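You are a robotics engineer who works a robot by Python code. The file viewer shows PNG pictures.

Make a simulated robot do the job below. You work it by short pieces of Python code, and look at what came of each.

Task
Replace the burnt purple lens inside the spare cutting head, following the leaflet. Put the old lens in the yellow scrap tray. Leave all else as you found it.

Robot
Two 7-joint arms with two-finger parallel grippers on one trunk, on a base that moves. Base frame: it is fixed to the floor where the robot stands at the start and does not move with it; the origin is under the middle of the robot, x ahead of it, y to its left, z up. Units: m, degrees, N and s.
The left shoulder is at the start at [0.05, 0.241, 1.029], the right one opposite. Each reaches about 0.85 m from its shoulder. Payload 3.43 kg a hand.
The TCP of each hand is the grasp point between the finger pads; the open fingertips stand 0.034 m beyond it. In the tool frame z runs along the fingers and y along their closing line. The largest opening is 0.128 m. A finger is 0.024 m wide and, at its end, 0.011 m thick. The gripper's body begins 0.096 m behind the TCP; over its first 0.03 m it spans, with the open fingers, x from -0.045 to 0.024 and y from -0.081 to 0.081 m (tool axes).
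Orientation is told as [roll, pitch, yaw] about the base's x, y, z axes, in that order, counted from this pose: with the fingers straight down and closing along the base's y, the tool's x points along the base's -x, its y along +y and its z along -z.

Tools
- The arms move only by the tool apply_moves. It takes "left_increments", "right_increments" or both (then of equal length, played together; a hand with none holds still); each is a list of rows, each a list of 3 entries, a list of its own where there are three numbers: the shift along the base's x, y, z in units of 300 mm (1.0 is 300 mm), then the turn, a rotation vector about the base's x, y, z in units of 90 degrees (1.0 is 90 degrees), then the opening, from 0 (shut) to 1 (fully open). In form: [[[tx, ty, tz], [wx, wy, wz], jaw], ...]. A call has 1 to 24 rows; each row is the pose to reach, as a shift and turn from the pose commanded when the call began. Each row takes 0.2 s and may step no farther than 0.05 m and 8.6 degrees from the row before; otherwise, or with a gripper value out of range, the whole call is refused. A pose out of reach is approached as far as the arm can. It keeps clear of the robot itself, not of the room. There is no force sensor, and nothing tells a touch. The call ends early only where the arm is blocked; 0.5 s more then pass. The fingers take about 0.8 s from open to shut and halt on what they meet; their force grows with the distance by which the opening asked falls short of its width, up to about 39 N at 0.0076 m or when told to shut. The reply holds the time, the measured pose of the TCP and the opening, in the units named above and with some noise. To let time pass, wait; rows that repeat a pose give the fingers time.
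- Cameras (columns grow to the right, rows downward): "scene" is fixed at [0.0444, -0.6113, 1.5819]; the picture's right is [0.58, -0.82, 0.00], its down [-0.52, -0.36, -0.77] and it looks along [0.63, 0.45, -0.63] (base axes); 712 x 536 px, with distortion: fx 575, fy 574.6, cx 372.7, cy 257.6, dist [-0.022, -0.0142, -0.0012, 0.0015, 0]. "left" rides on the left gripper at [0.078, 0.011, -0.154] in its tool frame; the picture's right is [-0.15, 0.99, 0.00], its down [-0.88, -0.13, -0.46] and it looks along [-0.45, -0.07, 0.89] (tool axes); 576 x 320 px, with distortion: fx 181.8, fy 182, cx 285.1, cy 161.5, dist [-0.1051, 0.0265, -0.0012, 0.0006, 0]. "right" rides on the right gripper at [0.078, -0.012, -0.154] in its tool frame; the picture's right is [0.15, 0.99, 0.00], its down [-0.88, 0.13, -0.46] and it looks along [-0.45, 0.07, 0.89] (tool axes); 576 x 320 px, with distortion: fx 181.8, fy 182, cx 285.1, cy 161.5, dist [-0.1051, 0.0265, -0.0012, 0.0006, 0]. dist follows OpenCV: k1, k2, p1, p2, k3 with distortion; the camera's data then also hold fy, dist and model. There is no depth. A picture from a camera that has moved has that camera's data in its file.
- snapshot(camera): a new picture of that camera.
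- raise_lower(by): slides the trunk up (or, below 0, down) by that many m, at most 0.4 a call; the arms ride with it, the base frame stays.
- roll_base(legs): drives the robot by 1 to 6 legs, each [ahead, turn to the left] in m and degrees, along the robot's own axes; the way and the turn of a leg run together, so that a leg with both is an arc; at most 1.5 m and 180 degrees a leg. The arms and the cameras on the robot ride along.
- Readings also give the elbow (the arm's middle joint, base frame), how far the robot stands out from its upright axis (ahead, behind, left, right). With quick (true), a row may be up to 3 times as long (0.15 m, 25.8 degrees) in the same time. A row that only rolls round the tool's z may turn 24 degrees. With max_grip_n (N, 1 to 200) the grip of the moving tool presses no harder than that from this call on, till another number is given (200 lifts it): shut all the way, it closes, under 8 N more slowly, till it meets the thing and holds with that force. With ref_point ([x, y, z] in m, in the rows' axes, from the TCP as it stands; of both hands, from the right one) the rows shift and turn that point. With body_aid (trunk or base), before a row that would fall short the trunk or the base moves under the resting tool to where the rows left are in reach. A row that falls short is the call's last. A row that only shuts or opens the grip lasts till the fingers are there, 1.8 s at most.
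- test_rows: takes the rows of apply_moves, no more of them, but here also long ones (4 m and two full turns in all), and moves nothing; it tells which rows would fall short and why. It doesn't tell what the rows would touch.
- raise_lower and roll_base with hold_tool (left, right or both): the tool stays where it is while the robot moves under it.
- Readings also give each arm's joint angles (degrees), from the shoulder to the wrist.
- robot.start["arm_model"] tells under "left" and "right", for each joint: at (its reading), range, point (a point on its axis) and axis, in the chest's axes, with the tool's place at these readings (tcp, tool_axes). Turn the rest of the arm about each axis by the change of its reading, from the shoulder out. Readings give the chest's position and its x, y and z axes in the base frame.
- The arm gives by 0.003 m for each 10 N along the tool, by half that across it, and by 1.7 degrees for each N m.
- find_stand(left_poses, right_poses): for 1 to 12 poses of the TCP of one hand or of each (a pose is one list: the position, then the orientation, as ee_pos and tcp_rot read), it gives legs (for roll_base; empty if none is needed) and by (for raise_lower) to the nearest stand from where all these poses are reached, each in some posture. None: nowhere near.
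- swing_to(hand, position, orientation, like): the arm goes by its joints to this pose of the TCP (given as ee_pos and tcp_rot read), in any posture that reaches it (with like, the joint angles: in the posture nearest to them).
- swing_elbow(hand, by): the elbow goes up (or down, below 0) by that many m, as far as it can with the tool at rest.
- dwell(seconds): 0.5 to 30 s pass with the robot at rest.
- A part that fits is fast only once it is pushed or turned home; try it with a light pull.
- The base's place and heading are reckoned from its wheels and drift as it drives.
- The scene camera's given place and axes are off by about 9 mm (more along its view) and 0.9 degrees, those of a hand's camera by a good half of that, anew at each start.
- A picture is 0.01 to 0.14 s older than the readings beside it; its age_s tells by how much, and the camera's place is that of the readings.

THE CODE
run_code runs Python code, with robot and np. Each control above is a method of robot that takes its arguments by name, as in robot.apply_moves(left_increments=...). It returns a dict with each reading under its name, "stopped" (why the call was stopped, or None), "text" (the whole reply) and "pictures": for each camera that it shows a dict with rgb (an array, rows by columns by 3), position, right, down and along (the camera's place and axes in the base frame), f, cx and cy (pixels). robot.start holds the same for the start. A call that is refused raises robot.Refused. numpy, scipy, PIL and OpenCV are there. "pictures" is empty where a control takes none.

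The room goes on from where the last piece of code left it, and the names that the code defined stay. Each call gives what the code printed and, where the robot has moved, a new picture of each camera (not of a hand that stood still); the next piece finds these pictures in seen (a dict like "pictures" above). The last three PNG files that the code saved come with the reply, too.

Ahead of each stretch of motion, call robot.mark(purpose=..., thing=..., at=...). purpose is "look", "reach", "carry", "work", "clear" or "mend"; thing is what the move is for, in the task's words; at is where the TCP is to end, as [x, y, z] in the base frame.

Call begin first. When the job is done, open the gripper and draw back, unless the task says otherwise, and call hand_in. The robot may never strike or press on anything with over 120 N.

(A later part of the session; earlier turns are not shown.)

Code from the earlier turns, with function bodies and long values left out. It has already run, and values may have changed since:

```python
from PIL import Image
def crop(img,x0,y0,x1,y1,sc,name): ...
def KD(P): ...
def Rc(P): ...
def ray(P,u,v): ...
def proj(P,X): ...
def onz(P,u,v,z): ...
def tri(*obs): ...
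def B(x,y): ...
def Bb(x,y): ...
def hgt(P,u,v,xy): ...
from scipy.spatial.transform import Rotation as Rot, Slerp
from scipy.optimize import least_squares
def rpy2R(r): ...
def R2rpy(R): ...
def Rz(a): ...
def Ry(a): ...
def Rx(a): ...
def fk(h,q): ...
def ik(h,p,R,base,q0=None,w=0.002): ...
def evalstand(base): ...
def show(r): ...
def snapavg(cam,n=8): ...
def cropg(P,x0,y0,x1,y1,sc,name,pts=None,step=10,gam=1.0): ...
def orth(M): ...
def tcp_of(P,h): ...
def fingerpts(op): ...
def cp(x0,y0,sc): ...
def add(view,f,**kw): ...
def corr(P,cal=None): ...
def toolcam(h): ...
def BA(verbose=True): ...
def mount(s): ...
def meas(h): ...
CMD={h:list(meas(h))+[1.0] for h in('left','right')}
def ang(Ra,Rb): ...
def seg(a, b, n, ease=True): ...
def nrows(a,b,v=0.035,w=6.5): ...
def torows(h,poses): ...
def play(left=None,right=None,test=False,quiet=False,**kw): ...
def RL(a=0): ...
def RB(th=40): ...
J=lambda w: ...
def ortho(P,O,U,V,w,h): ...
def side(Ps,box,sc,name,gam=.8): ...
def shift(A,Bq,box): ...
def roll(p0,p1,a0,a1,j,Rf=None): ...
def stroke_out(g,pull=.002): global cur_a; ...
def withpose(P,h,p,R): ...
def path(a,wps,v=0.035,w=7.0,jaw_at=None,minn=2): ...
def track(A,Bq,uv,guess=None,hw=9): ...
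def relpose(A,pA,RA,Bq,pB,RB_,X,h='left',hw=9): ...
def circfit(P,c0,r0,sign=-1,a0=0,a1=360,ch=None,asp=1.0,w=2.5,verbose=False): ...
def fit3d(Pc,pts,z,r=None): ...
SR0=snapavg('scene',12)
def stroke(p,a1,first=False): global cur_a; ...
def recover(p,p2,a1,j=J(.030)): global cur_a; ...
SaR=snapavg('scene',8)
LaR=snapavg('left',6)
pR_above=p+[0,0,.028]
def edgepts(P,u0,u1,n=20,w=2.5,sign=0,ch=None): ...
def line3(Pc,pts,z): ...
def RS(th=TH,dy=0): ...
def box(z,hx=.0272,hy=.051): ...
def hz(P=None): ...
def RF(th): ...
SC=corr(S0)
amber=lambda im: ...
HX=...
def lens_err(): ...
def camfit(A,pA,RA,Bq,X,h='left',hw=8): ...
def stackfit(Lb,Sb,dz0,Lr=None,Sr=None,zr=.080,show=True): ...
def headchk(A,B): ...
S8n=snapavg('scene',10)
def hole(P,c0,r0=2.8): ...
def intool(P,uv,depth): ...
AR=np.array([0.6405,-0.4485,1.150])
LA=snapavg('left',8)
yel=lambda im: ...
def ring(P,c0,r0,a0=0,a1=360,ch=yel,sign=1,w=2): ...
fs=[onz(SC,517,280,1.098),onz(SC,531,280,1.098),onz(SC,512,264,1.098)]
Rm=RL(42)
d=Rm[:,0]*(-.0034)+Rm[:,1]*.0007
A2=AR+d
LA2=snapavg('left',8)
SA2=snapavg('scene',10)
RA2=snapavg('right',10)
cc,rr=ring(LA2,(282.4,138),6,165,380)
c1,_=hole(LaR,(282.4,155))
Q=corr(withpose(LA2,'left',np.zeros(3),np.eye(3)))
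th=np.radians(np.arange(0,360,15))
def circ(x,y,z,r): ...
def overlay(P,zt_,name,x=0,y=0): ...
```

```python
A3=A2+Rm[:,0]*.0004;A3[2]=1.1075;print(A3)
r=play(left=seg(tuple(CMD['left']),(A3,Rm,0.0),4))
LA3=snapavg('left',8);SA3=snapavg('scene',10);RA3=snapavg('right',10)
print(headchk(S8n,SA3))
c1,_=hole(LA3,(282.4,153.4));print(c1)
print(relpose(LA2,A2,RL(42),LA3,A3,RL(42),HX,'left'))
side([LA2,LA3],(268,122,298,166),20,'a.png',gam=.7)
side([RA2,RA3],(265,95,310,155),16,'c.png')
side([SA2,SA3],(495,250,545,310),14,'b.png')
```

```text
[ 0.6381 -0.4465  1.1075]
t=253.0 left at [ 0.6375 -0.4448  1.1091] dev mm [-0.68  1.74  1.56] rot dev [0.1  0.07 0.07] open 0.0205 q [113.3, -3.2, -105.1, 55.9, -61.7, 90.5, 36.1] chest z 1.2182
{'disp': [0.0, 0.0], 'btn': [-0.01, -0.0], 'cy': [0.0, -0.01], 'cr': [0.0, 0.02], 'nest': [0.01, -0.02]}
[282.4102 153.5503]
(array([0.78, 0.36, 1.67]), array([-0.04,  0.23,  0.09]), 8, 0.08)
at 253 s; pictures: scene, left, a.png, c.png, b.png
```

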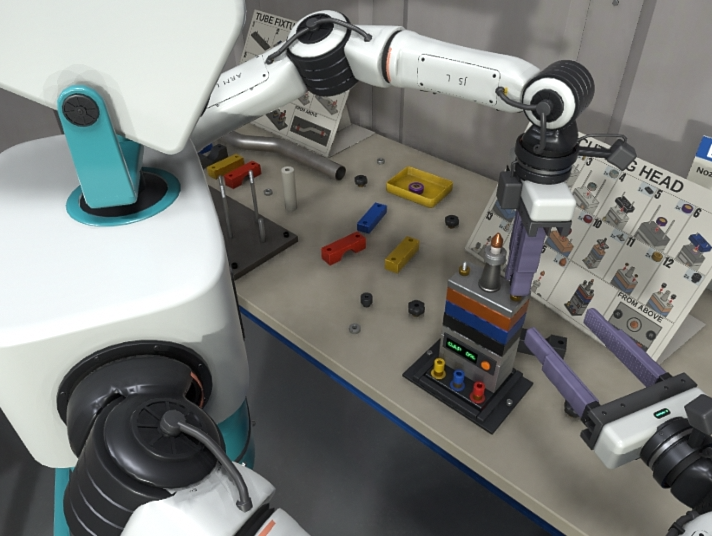

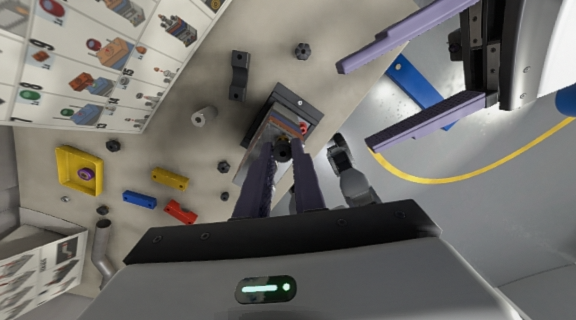

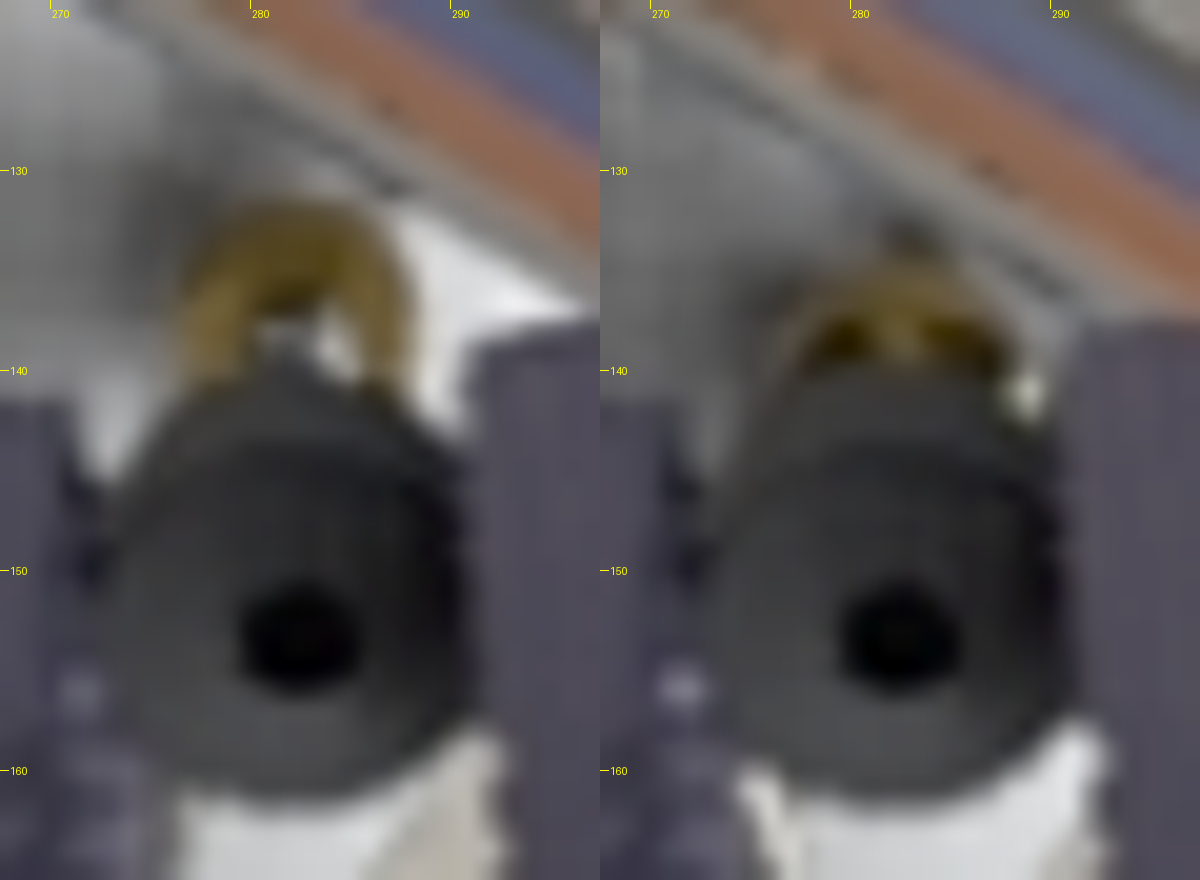

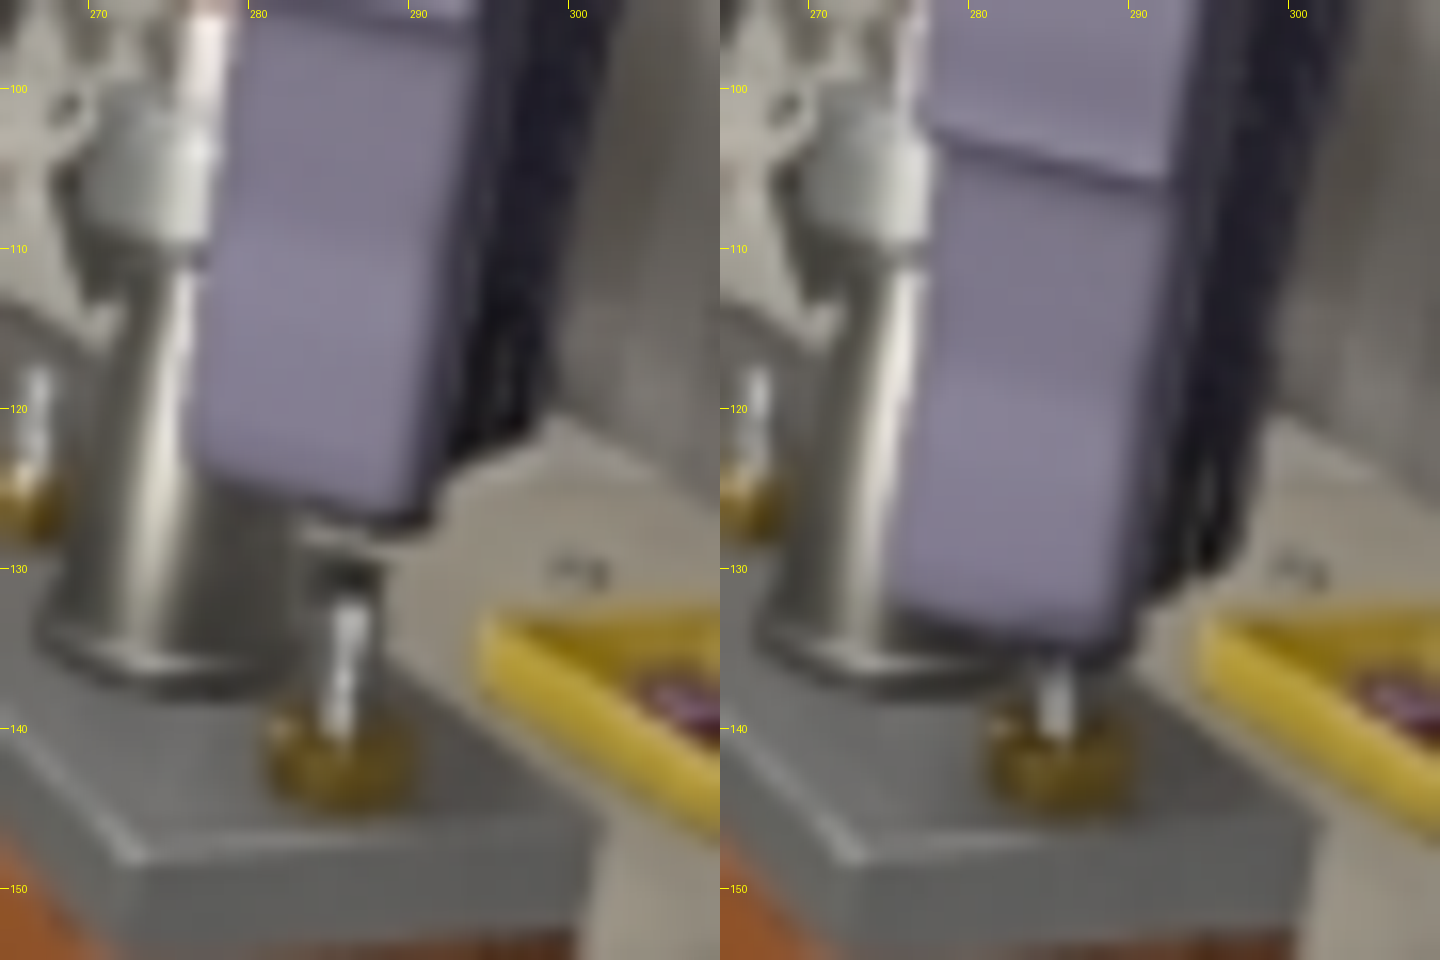

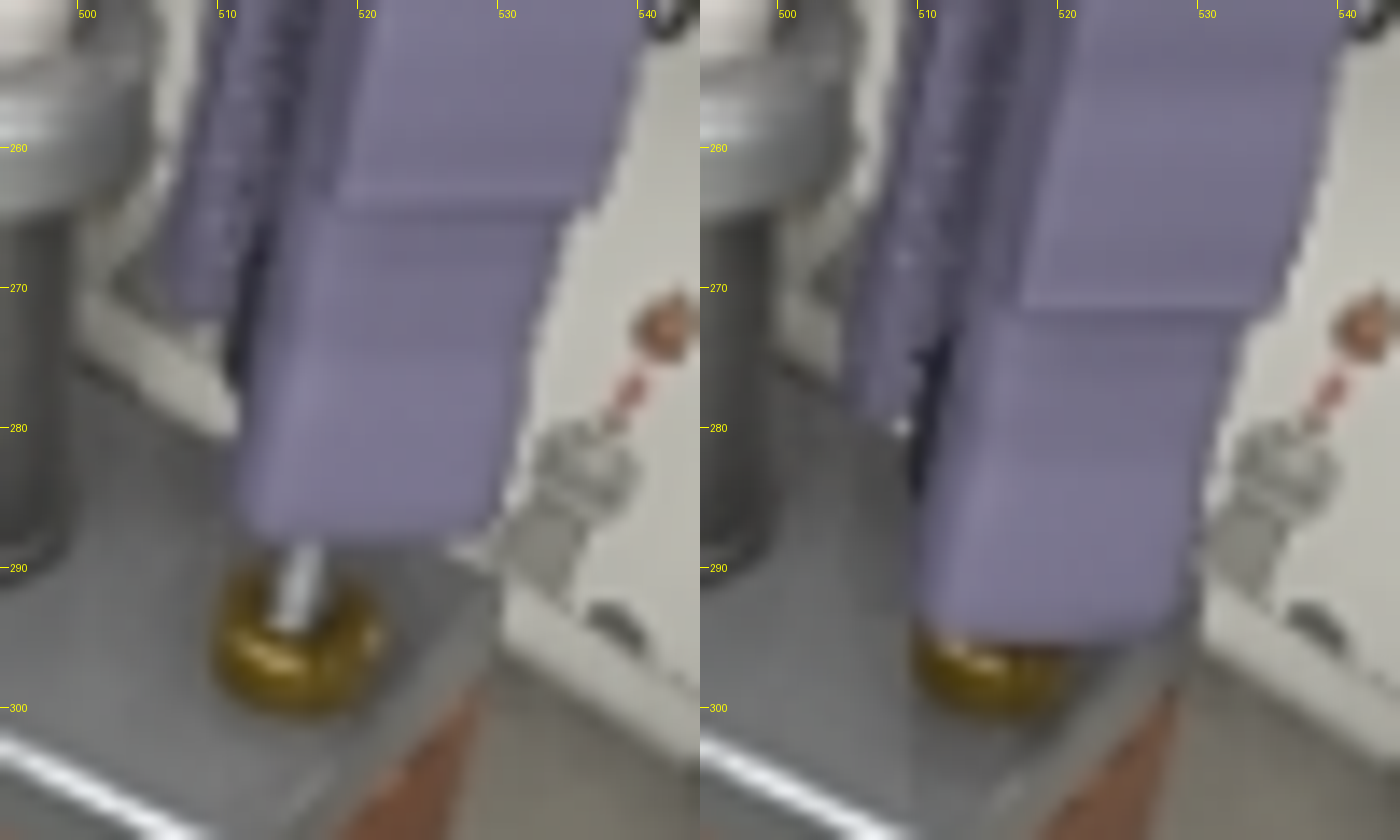

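```python
robot.mark(purpose='work',thing='black knob on the right rod',at=[0.638,-0.4466,1.101])
A4=A3.copy();A4[2]=1.1040
r=play(left=seg(tuple(CMD['left']),(A4,Rm,0.0),2))
LA4=snapavg('left',8);SA4=snapavg('scene',10);RA4=snapavg('right',10)
print(headchk(S8n,SA4))
c1,_=hole(LA4,(282.4,153.4));print(c1)
print(relpose(LA2,A2,RL(42),LA4,A4,RL(42),HX,'left'))
print(shift(SA3,SA4,(514,266,538,278)),shift(RA3,RA4,(276,97,296,112)))
side([RA3,RA4],(265,95,310,155),16,'c.png')
```

```text
t=253.7 left at [ 0.6372 -0.4457  1.1042] dev mm [-0.98  0.86  0.21] rot dev [0.07 0.04 0.06] open 0.0205 q [113.0, -3.1, -105.2, 56.2, -61.9, 90.1, 36.3] chest z 1.2182
{'disp': [-0.03, 0.01], 'btn': [-0.05, 0.02], 'cy': [0.01, -0.01], 'cr': [-0.0, 0.02], 'nest': [-0.0, -0.0]}
[282.3545 153.4606]
(array([0.99, 0.24, 1.51]), array([-0.16,  0.25,  0.04]), 8, 0.06)
(array([-0.28,  2.43]), 0.979) (array([-0.28,  2.5 ]), 0.935)
at 254 s; pictures: scene, left, c.png
```

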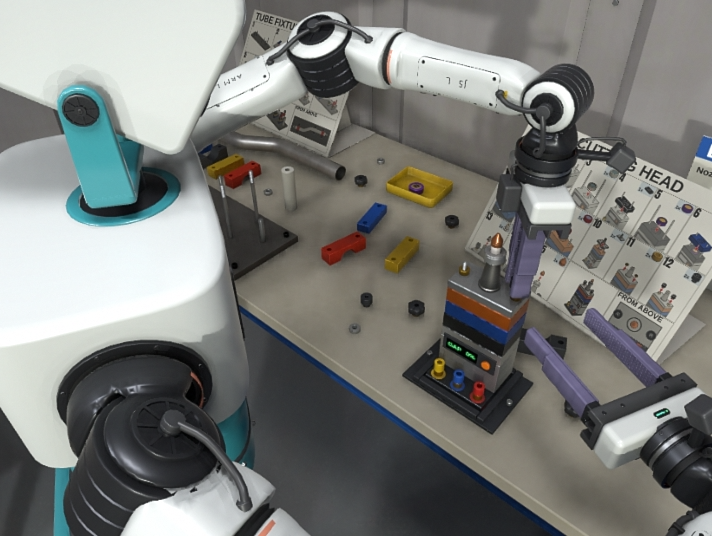

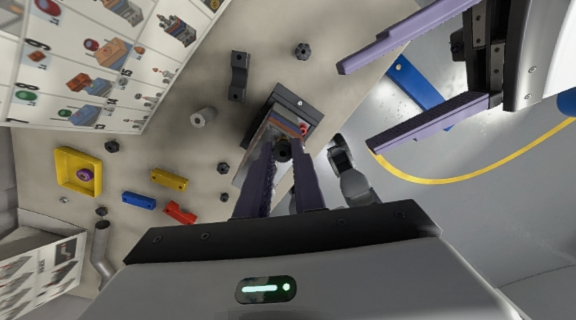

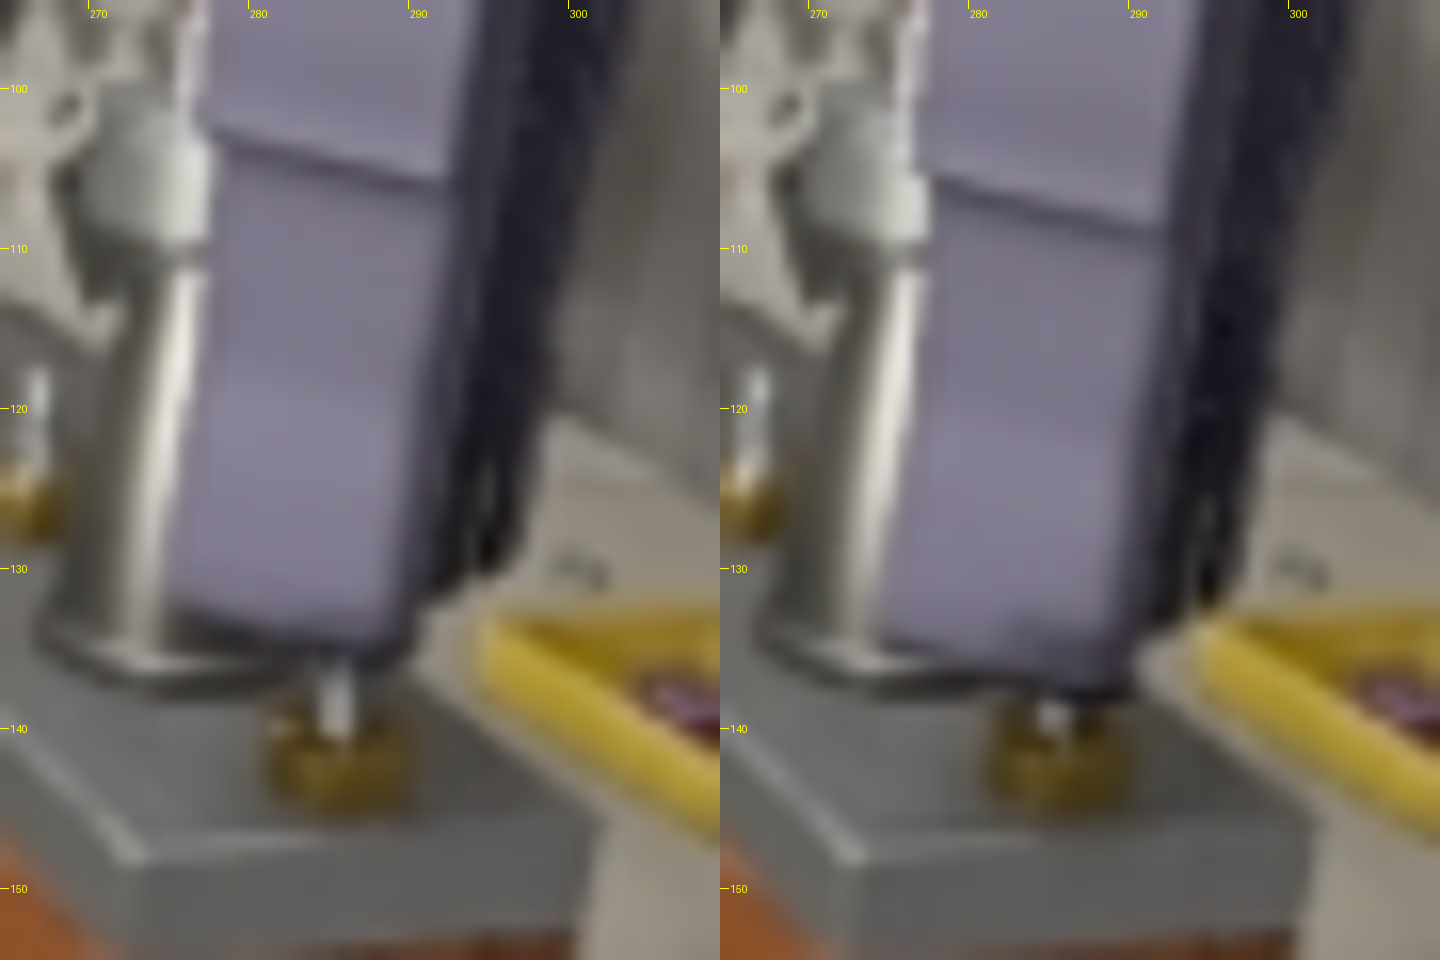

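```python
A5=A4.copy();A5[2]=1.1015
cur_a=42
rows=[(A5,RL(42),0.0)]+roll(A5,A5,42,-42,0.0);cur_a=-42
r=play(left=rows)
LA5=snapavg('left',8);SA5=snapavg('scene',10);RA5=snapavg('right',10)
print(headchk(S8n,SA5))
c1,_=hole(LA5,(282.4,153.4));print(c1)
side([SR0,SA5],(495,255,545,315),14,'b.png')
side([RA5],(265,95,310,155),16,'c.png')
print(shift(SR0,SA5,(513,274,524,286)))
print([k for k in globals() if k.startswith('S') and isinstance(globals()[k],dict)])
```

```text
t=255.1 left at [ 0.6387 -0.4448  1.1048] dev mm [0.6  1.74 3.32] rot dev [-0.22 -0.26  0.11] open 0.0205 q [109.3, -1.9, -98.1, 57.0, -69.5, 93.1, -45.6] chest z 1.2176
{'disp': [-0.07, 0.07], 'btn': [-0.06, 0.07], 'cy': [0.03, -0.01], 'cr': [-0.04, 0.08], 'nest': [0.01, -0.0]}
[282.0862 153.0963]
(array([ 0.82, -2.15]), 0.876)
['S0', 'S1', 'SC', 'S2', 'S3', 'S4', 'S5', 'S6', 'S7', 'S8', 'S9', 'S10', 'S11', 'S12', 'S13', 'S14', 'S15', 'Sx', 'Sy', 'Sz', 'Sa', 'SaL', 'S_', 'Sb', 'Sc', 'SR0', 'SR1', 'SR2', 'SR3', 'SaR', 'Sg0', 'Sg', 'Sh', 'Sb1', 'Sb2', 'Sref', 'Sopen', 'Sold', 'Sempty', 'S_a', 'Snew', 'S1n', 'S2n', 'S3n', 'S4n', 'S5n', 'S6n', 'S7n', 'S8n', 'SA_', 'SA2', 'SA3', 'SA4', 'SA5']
at 255 s; pictures: scene, left, b.png, c.png
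```

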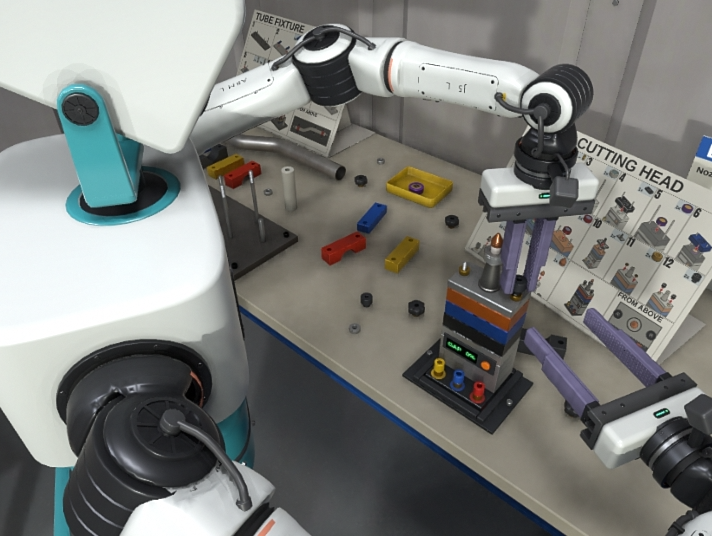

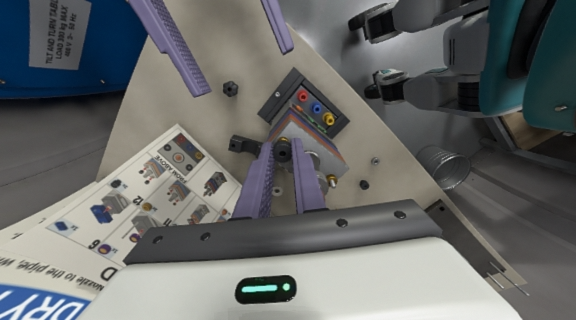

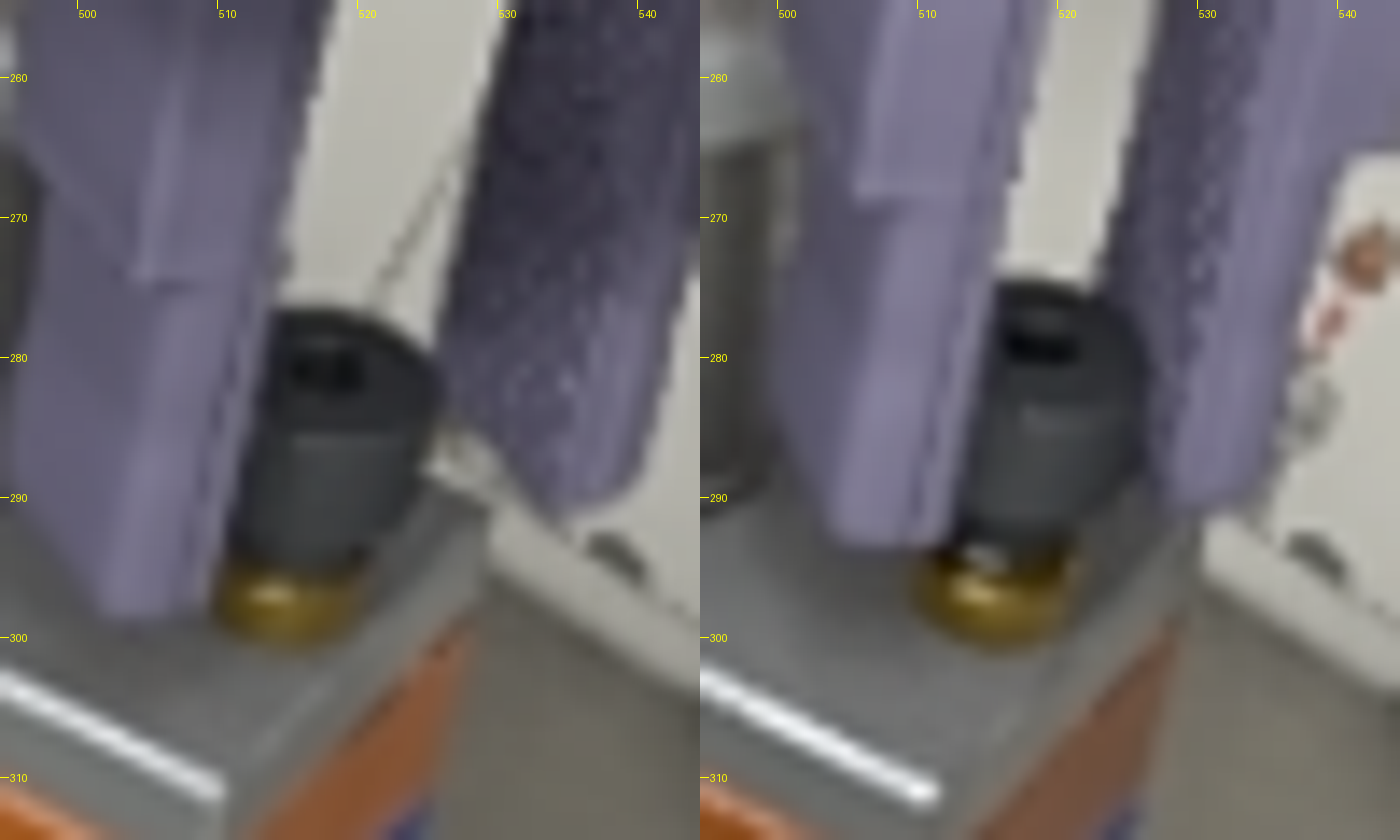

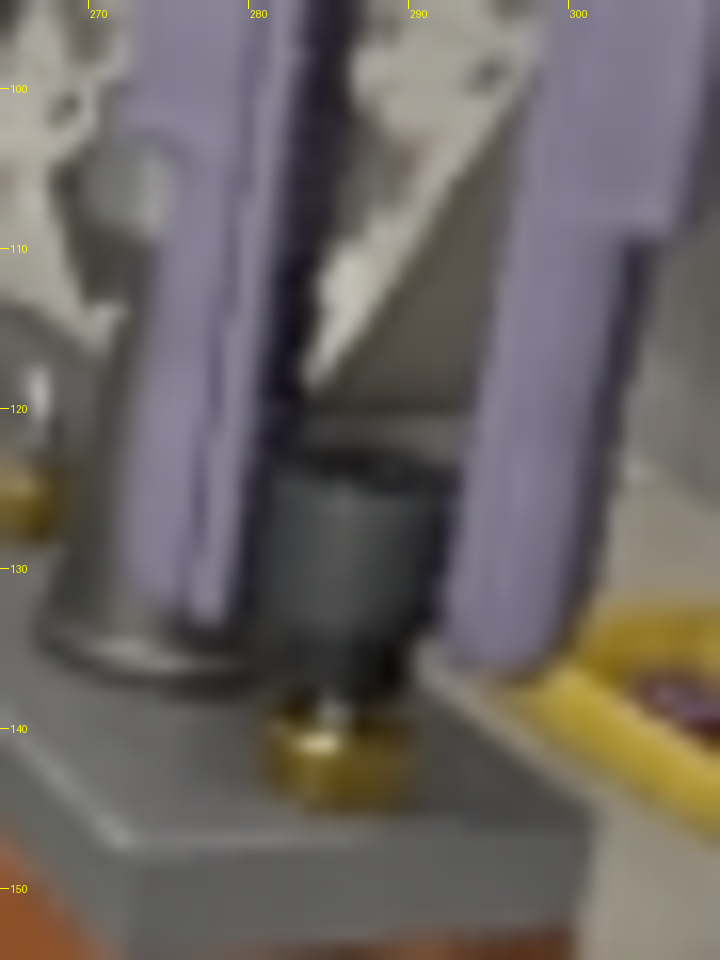

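```python
pS=np.array([0.6383,-0.4466,1.1005])
totR=84
KB=(513,274,524,286)
def cyc(p,n=1,a_hi=42,a_lo=-42,j=J(.030)):
    global cur_a
    t=[]
    for i in range(n):
        p0=CMD['left'][0] if i==0 else p
        t+=recover(p0,p,a_hi,j)
        s_,d=stroke(p,a_lo);t+=s_
    return t
t=recover(CMD['left'][0],pS,42)
r=play(left=t)
Lo=snapavg('left',6);c1,_=hole(Lo,(282.4,154.4));print('open at 42',c1,intool(Lo,c1,.017))
s_,d=stroke(pS,-42);totR+=84
r=play(left=s_+cyc(pS,2));totR+=168
LA6=snapavg('left',8);SA6=snapavg('scene',10);RA6=snapavg('right',10)
print(headchk(S8n,SA6))
c1,_=hole(LA6,(282.4,154.4));print(c1,intool(LA6,c1,.018))
print(totR,shift(SR0,SA6,KB),shift(SA5,SA6,(515,273,523,285)),shift(RA5,RA6,(283,119,291,127)))
side([SA5,SA6],(495,255,545,315),14,'b.png')
side([RA5,RA6],(265,95,310,155),16,'c.png')
```

```text
t=257.0 left at [ 0.6377 -0.4442  1.1004] dev mm [-0.58  2.38 -0.05] rot dev [0.19 0.2  0.06] open 0.0305 q [112.7, -2.9, -105.7, 56.8, -61.7, 89.5, 36.3] chest z 1.218
open at 42 [282.9164 154.1835] [0.6759 0.7465]
t=265.4 left at [ 0.6406 -0.445   1.1011] dev mm [2.29 1.57 0.61] rot dev [ 0.13 -0.17  0.01] open 0.0208 q [108.7, -2.2, -98.2, 56.7, -69.8, 93.2, -46.0] chest z 1.2191
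{'disp': [0.21, 0.12], 'btn': [0.2, 0.05], 'cy': [0.22, 0.12], 'cr': [0.2, 0.13], 'nest': [0.01, -0.01]}
[282.139  154.1307] [ 0.4032 -0.1408]
336 (array([ 0.73, -1.77]), 0.898) (array([-0.06,  0.41]), 0.989) (array([-0.01,  0.49]), 0.869)
at 265 s; pictures: scene, left, b.png, c.png
```

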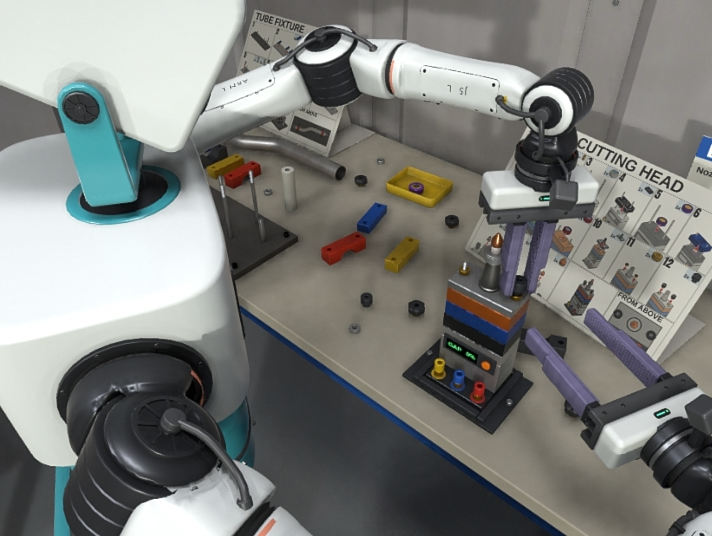

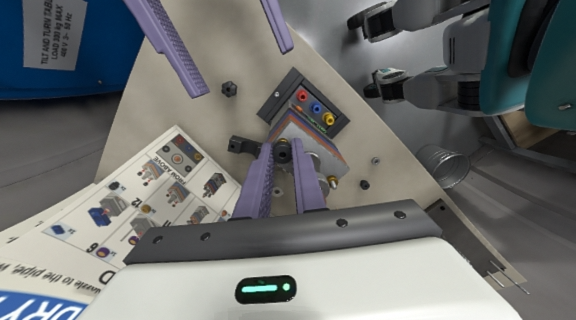

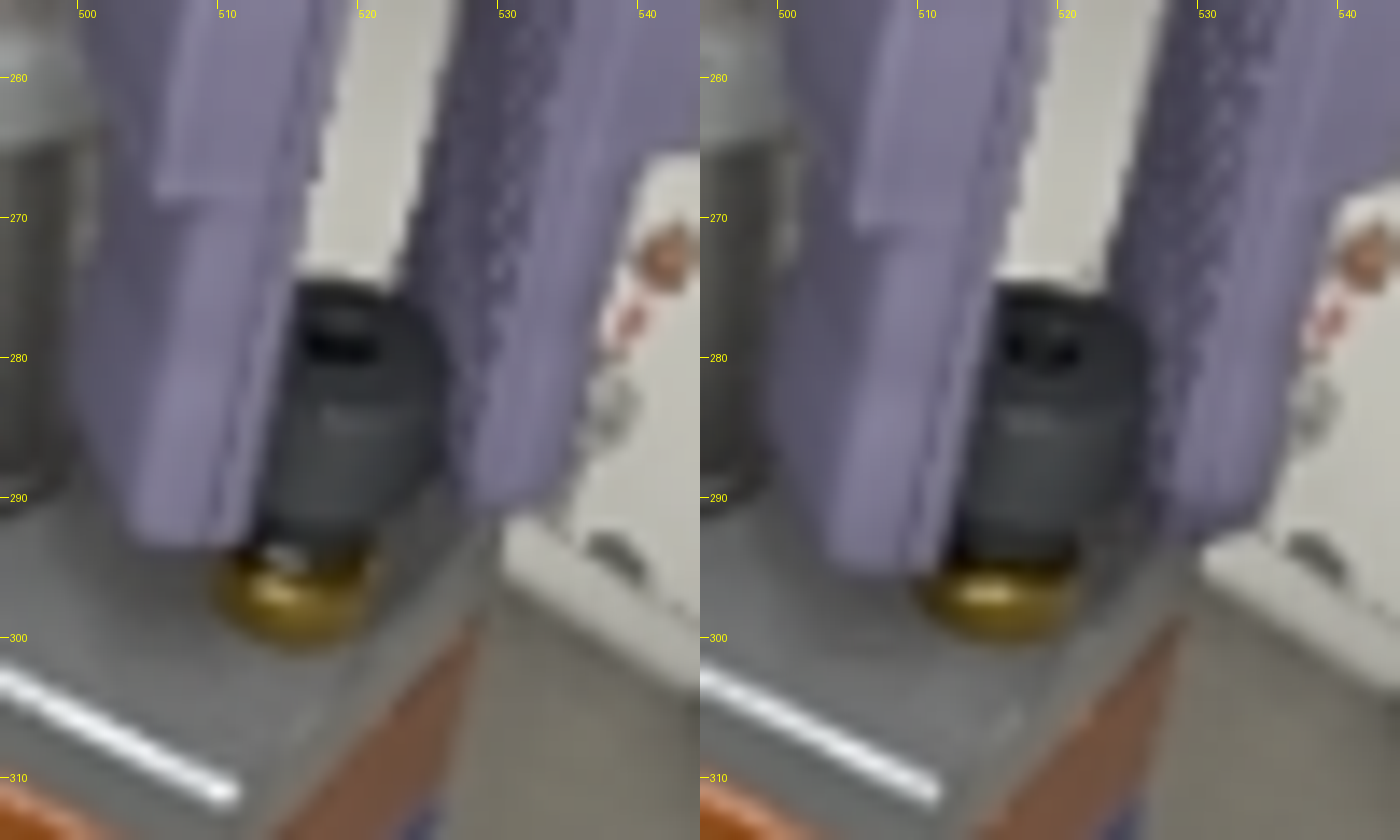

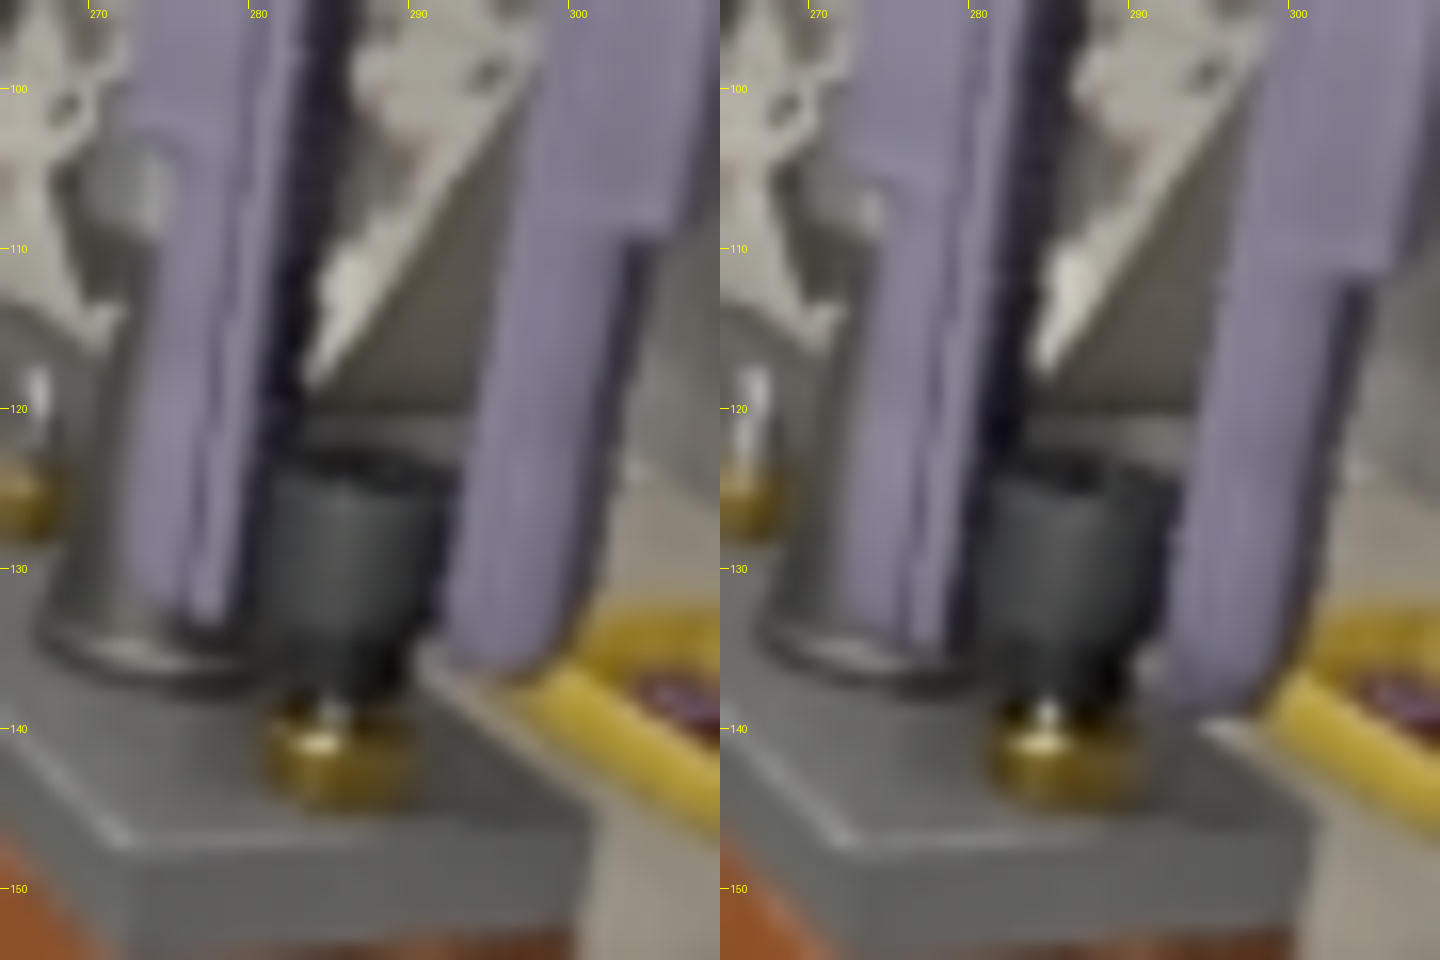

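```python
pS=np.array([0.6382,-0.4466,1.0995])
prev=SA6
for k in range(2):
    r=play(left=cyc(pS,5));totR+=5*84
    Sk=snapavg('scene',10);Lk_=snapavg('left',4)
    c1,_=hole(Lk_,(282.4,154.4))
    print(totR,shift(SR0,Sk,KB),shift(SA5,Sk,(515,273,523,285)),c1,headchk(S8n,Sk))
SA7=Sk;RA7=snapavg('right',10)
side([SR0,SA7],(495,255,545,315),14,'b.png')
side([RA6,RA7],(265,95,310,155),16,'c.png')
```

```text
t=282.3 left at [ 0.64   -0.4453  1.0996] dev mm [1.81 1.28 0.08] rot dev [ 0.17 -0.12 -0.07] open 0.0204 q [108.3, -2.1, -97.5, 56.5, -70.6, 93.6, -46.0] chest z 1.2172
756 (array([ 0.68, -1.22]), 0.887) (array([-0.08,  0.94]), 0.992) [282.1054 154.2141] {'disp': [0.33, 0.11], 'btn': [0.4, 0.06], 'cy': [0.36, 0.18], 'cr': [0.45, 0.1], 'nest': [0.0, 0.0]}
t=299.9 left at [ 0.6403 -0.4463  1.0992] dev mm [ 2.12  0.26 -0.27] rot dev [ 0.04  0.08 -0.12] open 0.0206 q [108.2, -1.9, -96.9, 56.7, -70.7, 93.9, -46.0] chest z 1.2155
1176 (array([ 0.42, -0.11]), 0.893) (array([-0.46,  2.11]), 0.988) [282.0406 152.7429] {'disp': [0.38, 0.47], 'btn': [0.29, 0.47], 'cy': [0.4, 0.34], 'cr': [0.34, 0.44], 'nest': [0.0, 0.01]}
at 300 s; pictures: scene, b.png, c.png
```

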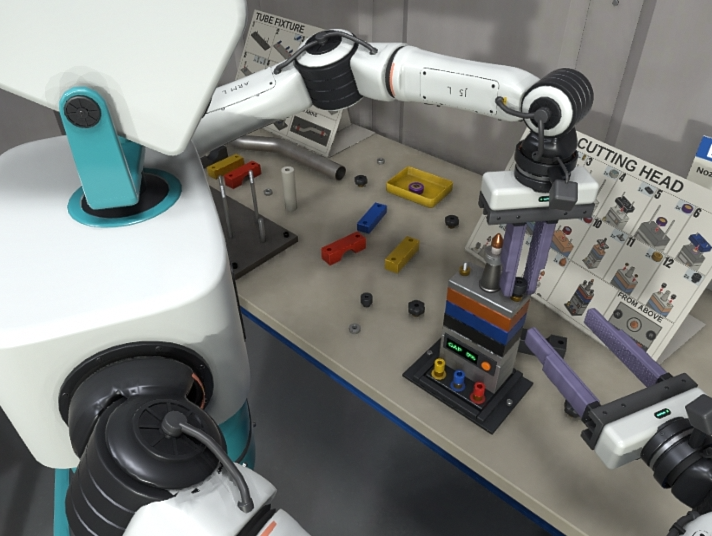

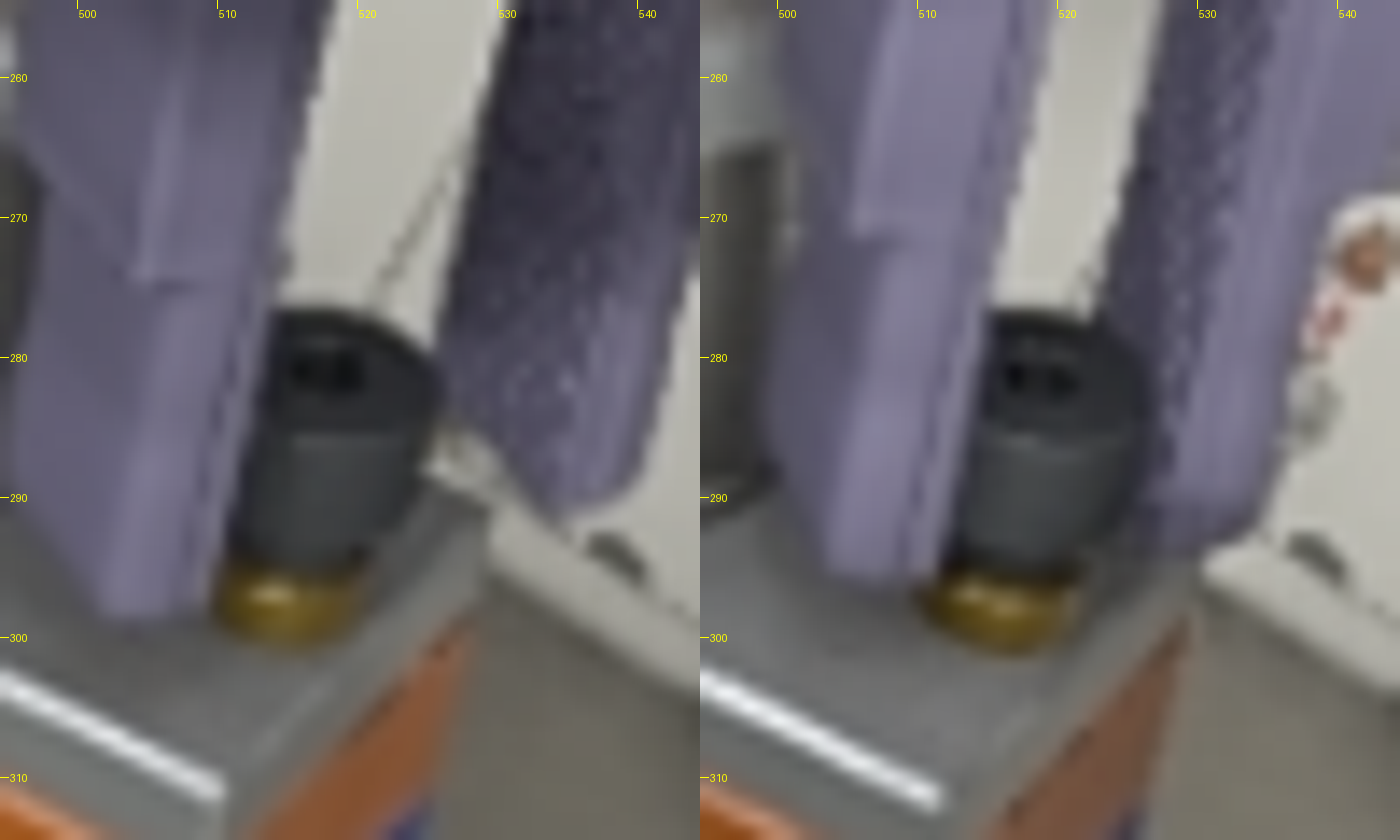

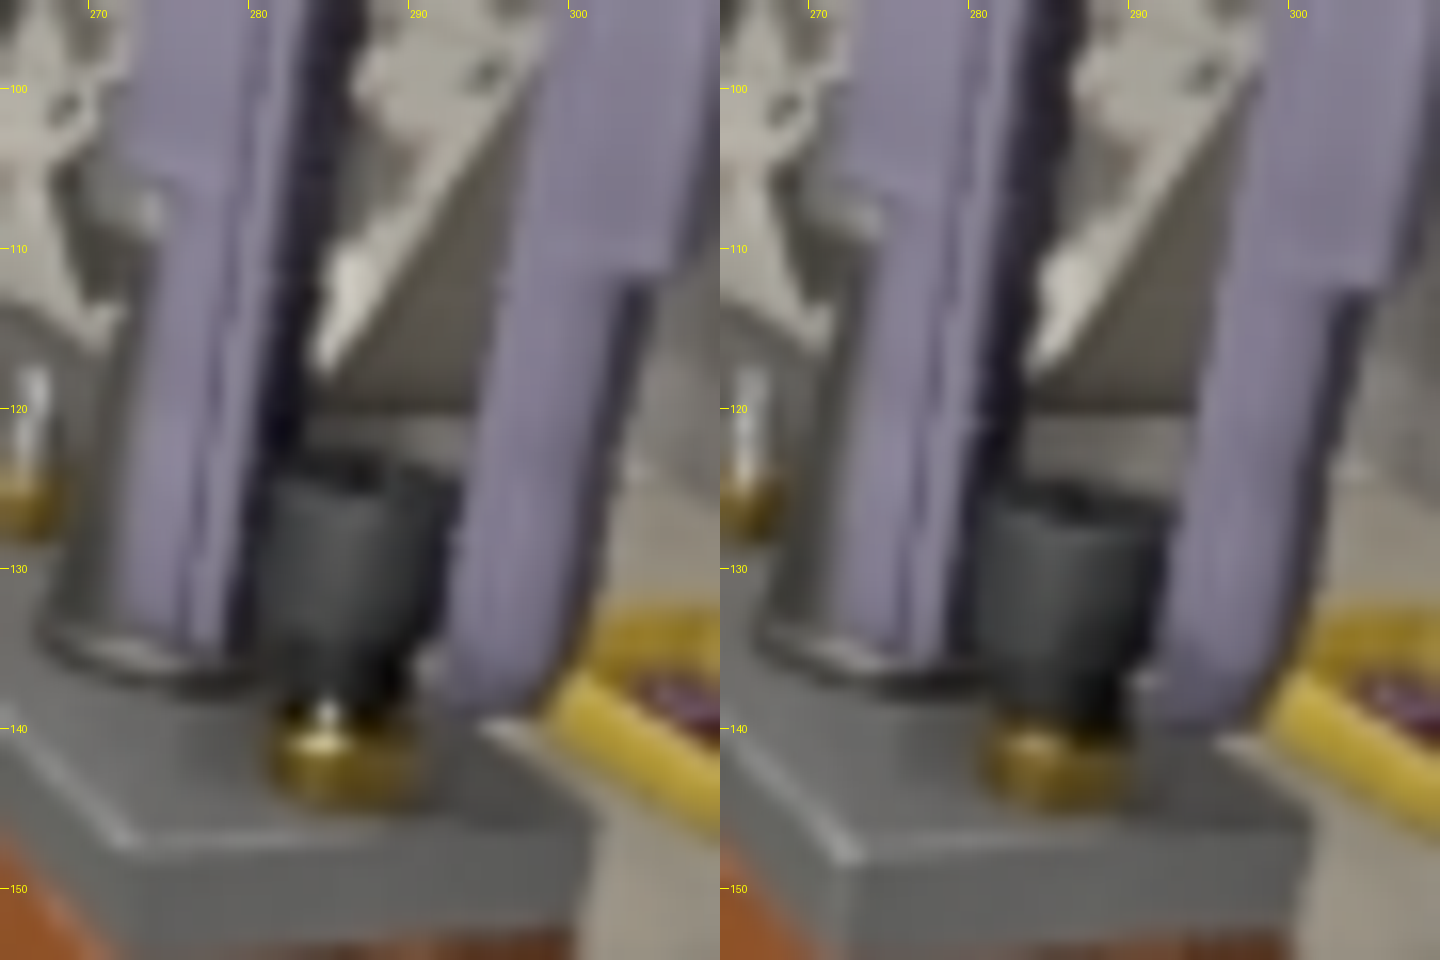

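```python
def yawdev(h='left',n=8):
    v=[]
    for i in range(n):
        p,Rm_=meas(h);v.append(np.r_[(p-CMD[h][0])*1000,np.degrees(Rot.from_matrix(Rm_@CMD[h][1].T).as_rotvec())])
    return np.round(np.mean(v,0),2)
hist=[]
def report():
    Sk=snapavg('scene',12);Lk_=snapavg('left',6);Rk=snapavg('right',8)
    hist.append((Sk,Lk_,Rk))
    print(totR,'dev',yawdev(),'knob',shift(SA7,Sk,(515,275,523,287))[0],'corner',shift(SA7,Sk,(503,305,518,320))[0],'cl',shift(SA7,Sk,(444,274,456,292))[0],'Rknob',shift(RA7,Rk,(283,121,291,130))[0],'Rcorner',shift(RA7,Rk,(267,143,279,156))[0])
    return Sk
report()
for k in range(3):
    r=play(left=cyc(pS,1),quiet=True);totR+=84
    report()
    if yawdev()[5]>.3: break
side([h[1] for h in hist],(270,138,295,168),14,'a.png',gam=.6)
side([h[2] for h in hist],(272,115,300,150),14,'c.png')
```

```text
1176 dev [ 2.12  0.26 -0.27  0.04  0.08 -0.12] knob [0. 0.] corner [-0. -0.] cl [0.01 0.01] Rknob [ 0. -0.] Rcorner [-0.01 -0.01]
1260 dev [ 2.04  0.02  0.24  0.06  0.   -0.04] knob [0.26 0.03] corner [ 0.23 -0.25] cl [-0.2  -0.43] Rknob [0.25 0.15] Rcorner [0.34 0.06]
1344 dev [ 1.41 -0.28  0.44  0.12 -0.14 -0.02] knob [0.52 0.23] corner [ 0.26 -0.26] cl [-0.29 -0.52] Rknob [0.08 0.27] Rcorner [0.3  0.11]
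1428 dev [ 2.82  1.8   0.96  0.17 -0.1   0.12] knob [0.13 0.3 ] corner [ 0.15 -0.34] cl [-0.26 -0.53] Rknob [0.3  0.45] Rcorner [0.42 0.01]
at 311 s; pictures: scene, a.png, c.png
```

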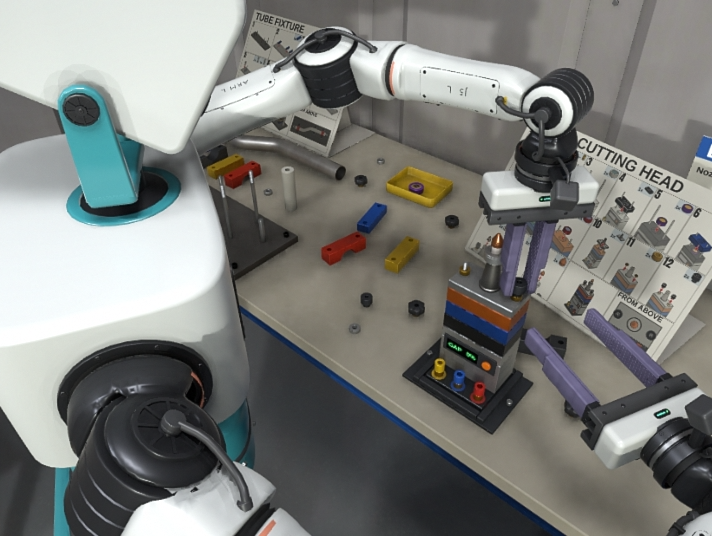

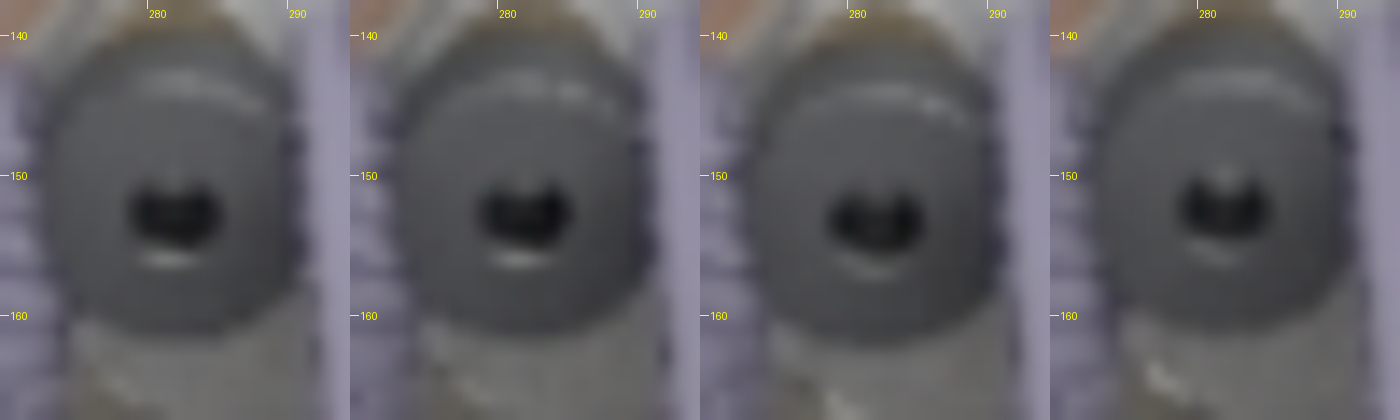

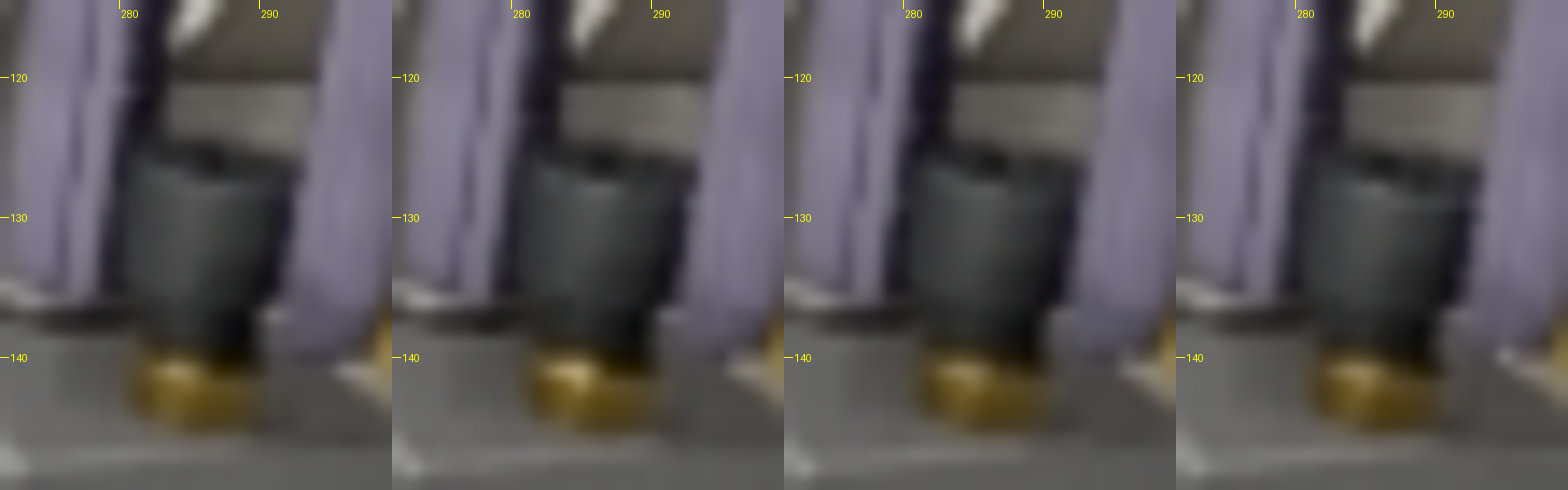

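```python
r=play(left=cyc(pS,1),quiet=True);totR+=84
report()
side([h[1] for h in hist[-3:]],(270,138,295,168),16,'a.png',gam=.6)
side([h[2] for h in hist[-3:]],(272,115,300,150),16,'c.png')
side([SR0,hist[-1][0]],(495,255,545,315),14,'b.png')
print(headchk(S8n,hist[-1][0]), r['left_opening'])
```

```text
1512 dev [ 0.46  1.98  0.96 -0.18 -0.27  0.4 ] knob [-0.79  1.17] corner [-1.22  0.33] cl [-0.43 -0.6 ] Rknob [-0.58  0.81] Rcorner [-0.88  0.01]
{'disp': [-0.2, 0.4], 'btn': [-0.57, 0.96], 'cy': [-0.19, -0.1], 'cr': [-0.96, 0.67], 'nest': [0.01, 0.0]} 0.0203
at 315 s; pictures: scene, a.png, c.png, b.png
```

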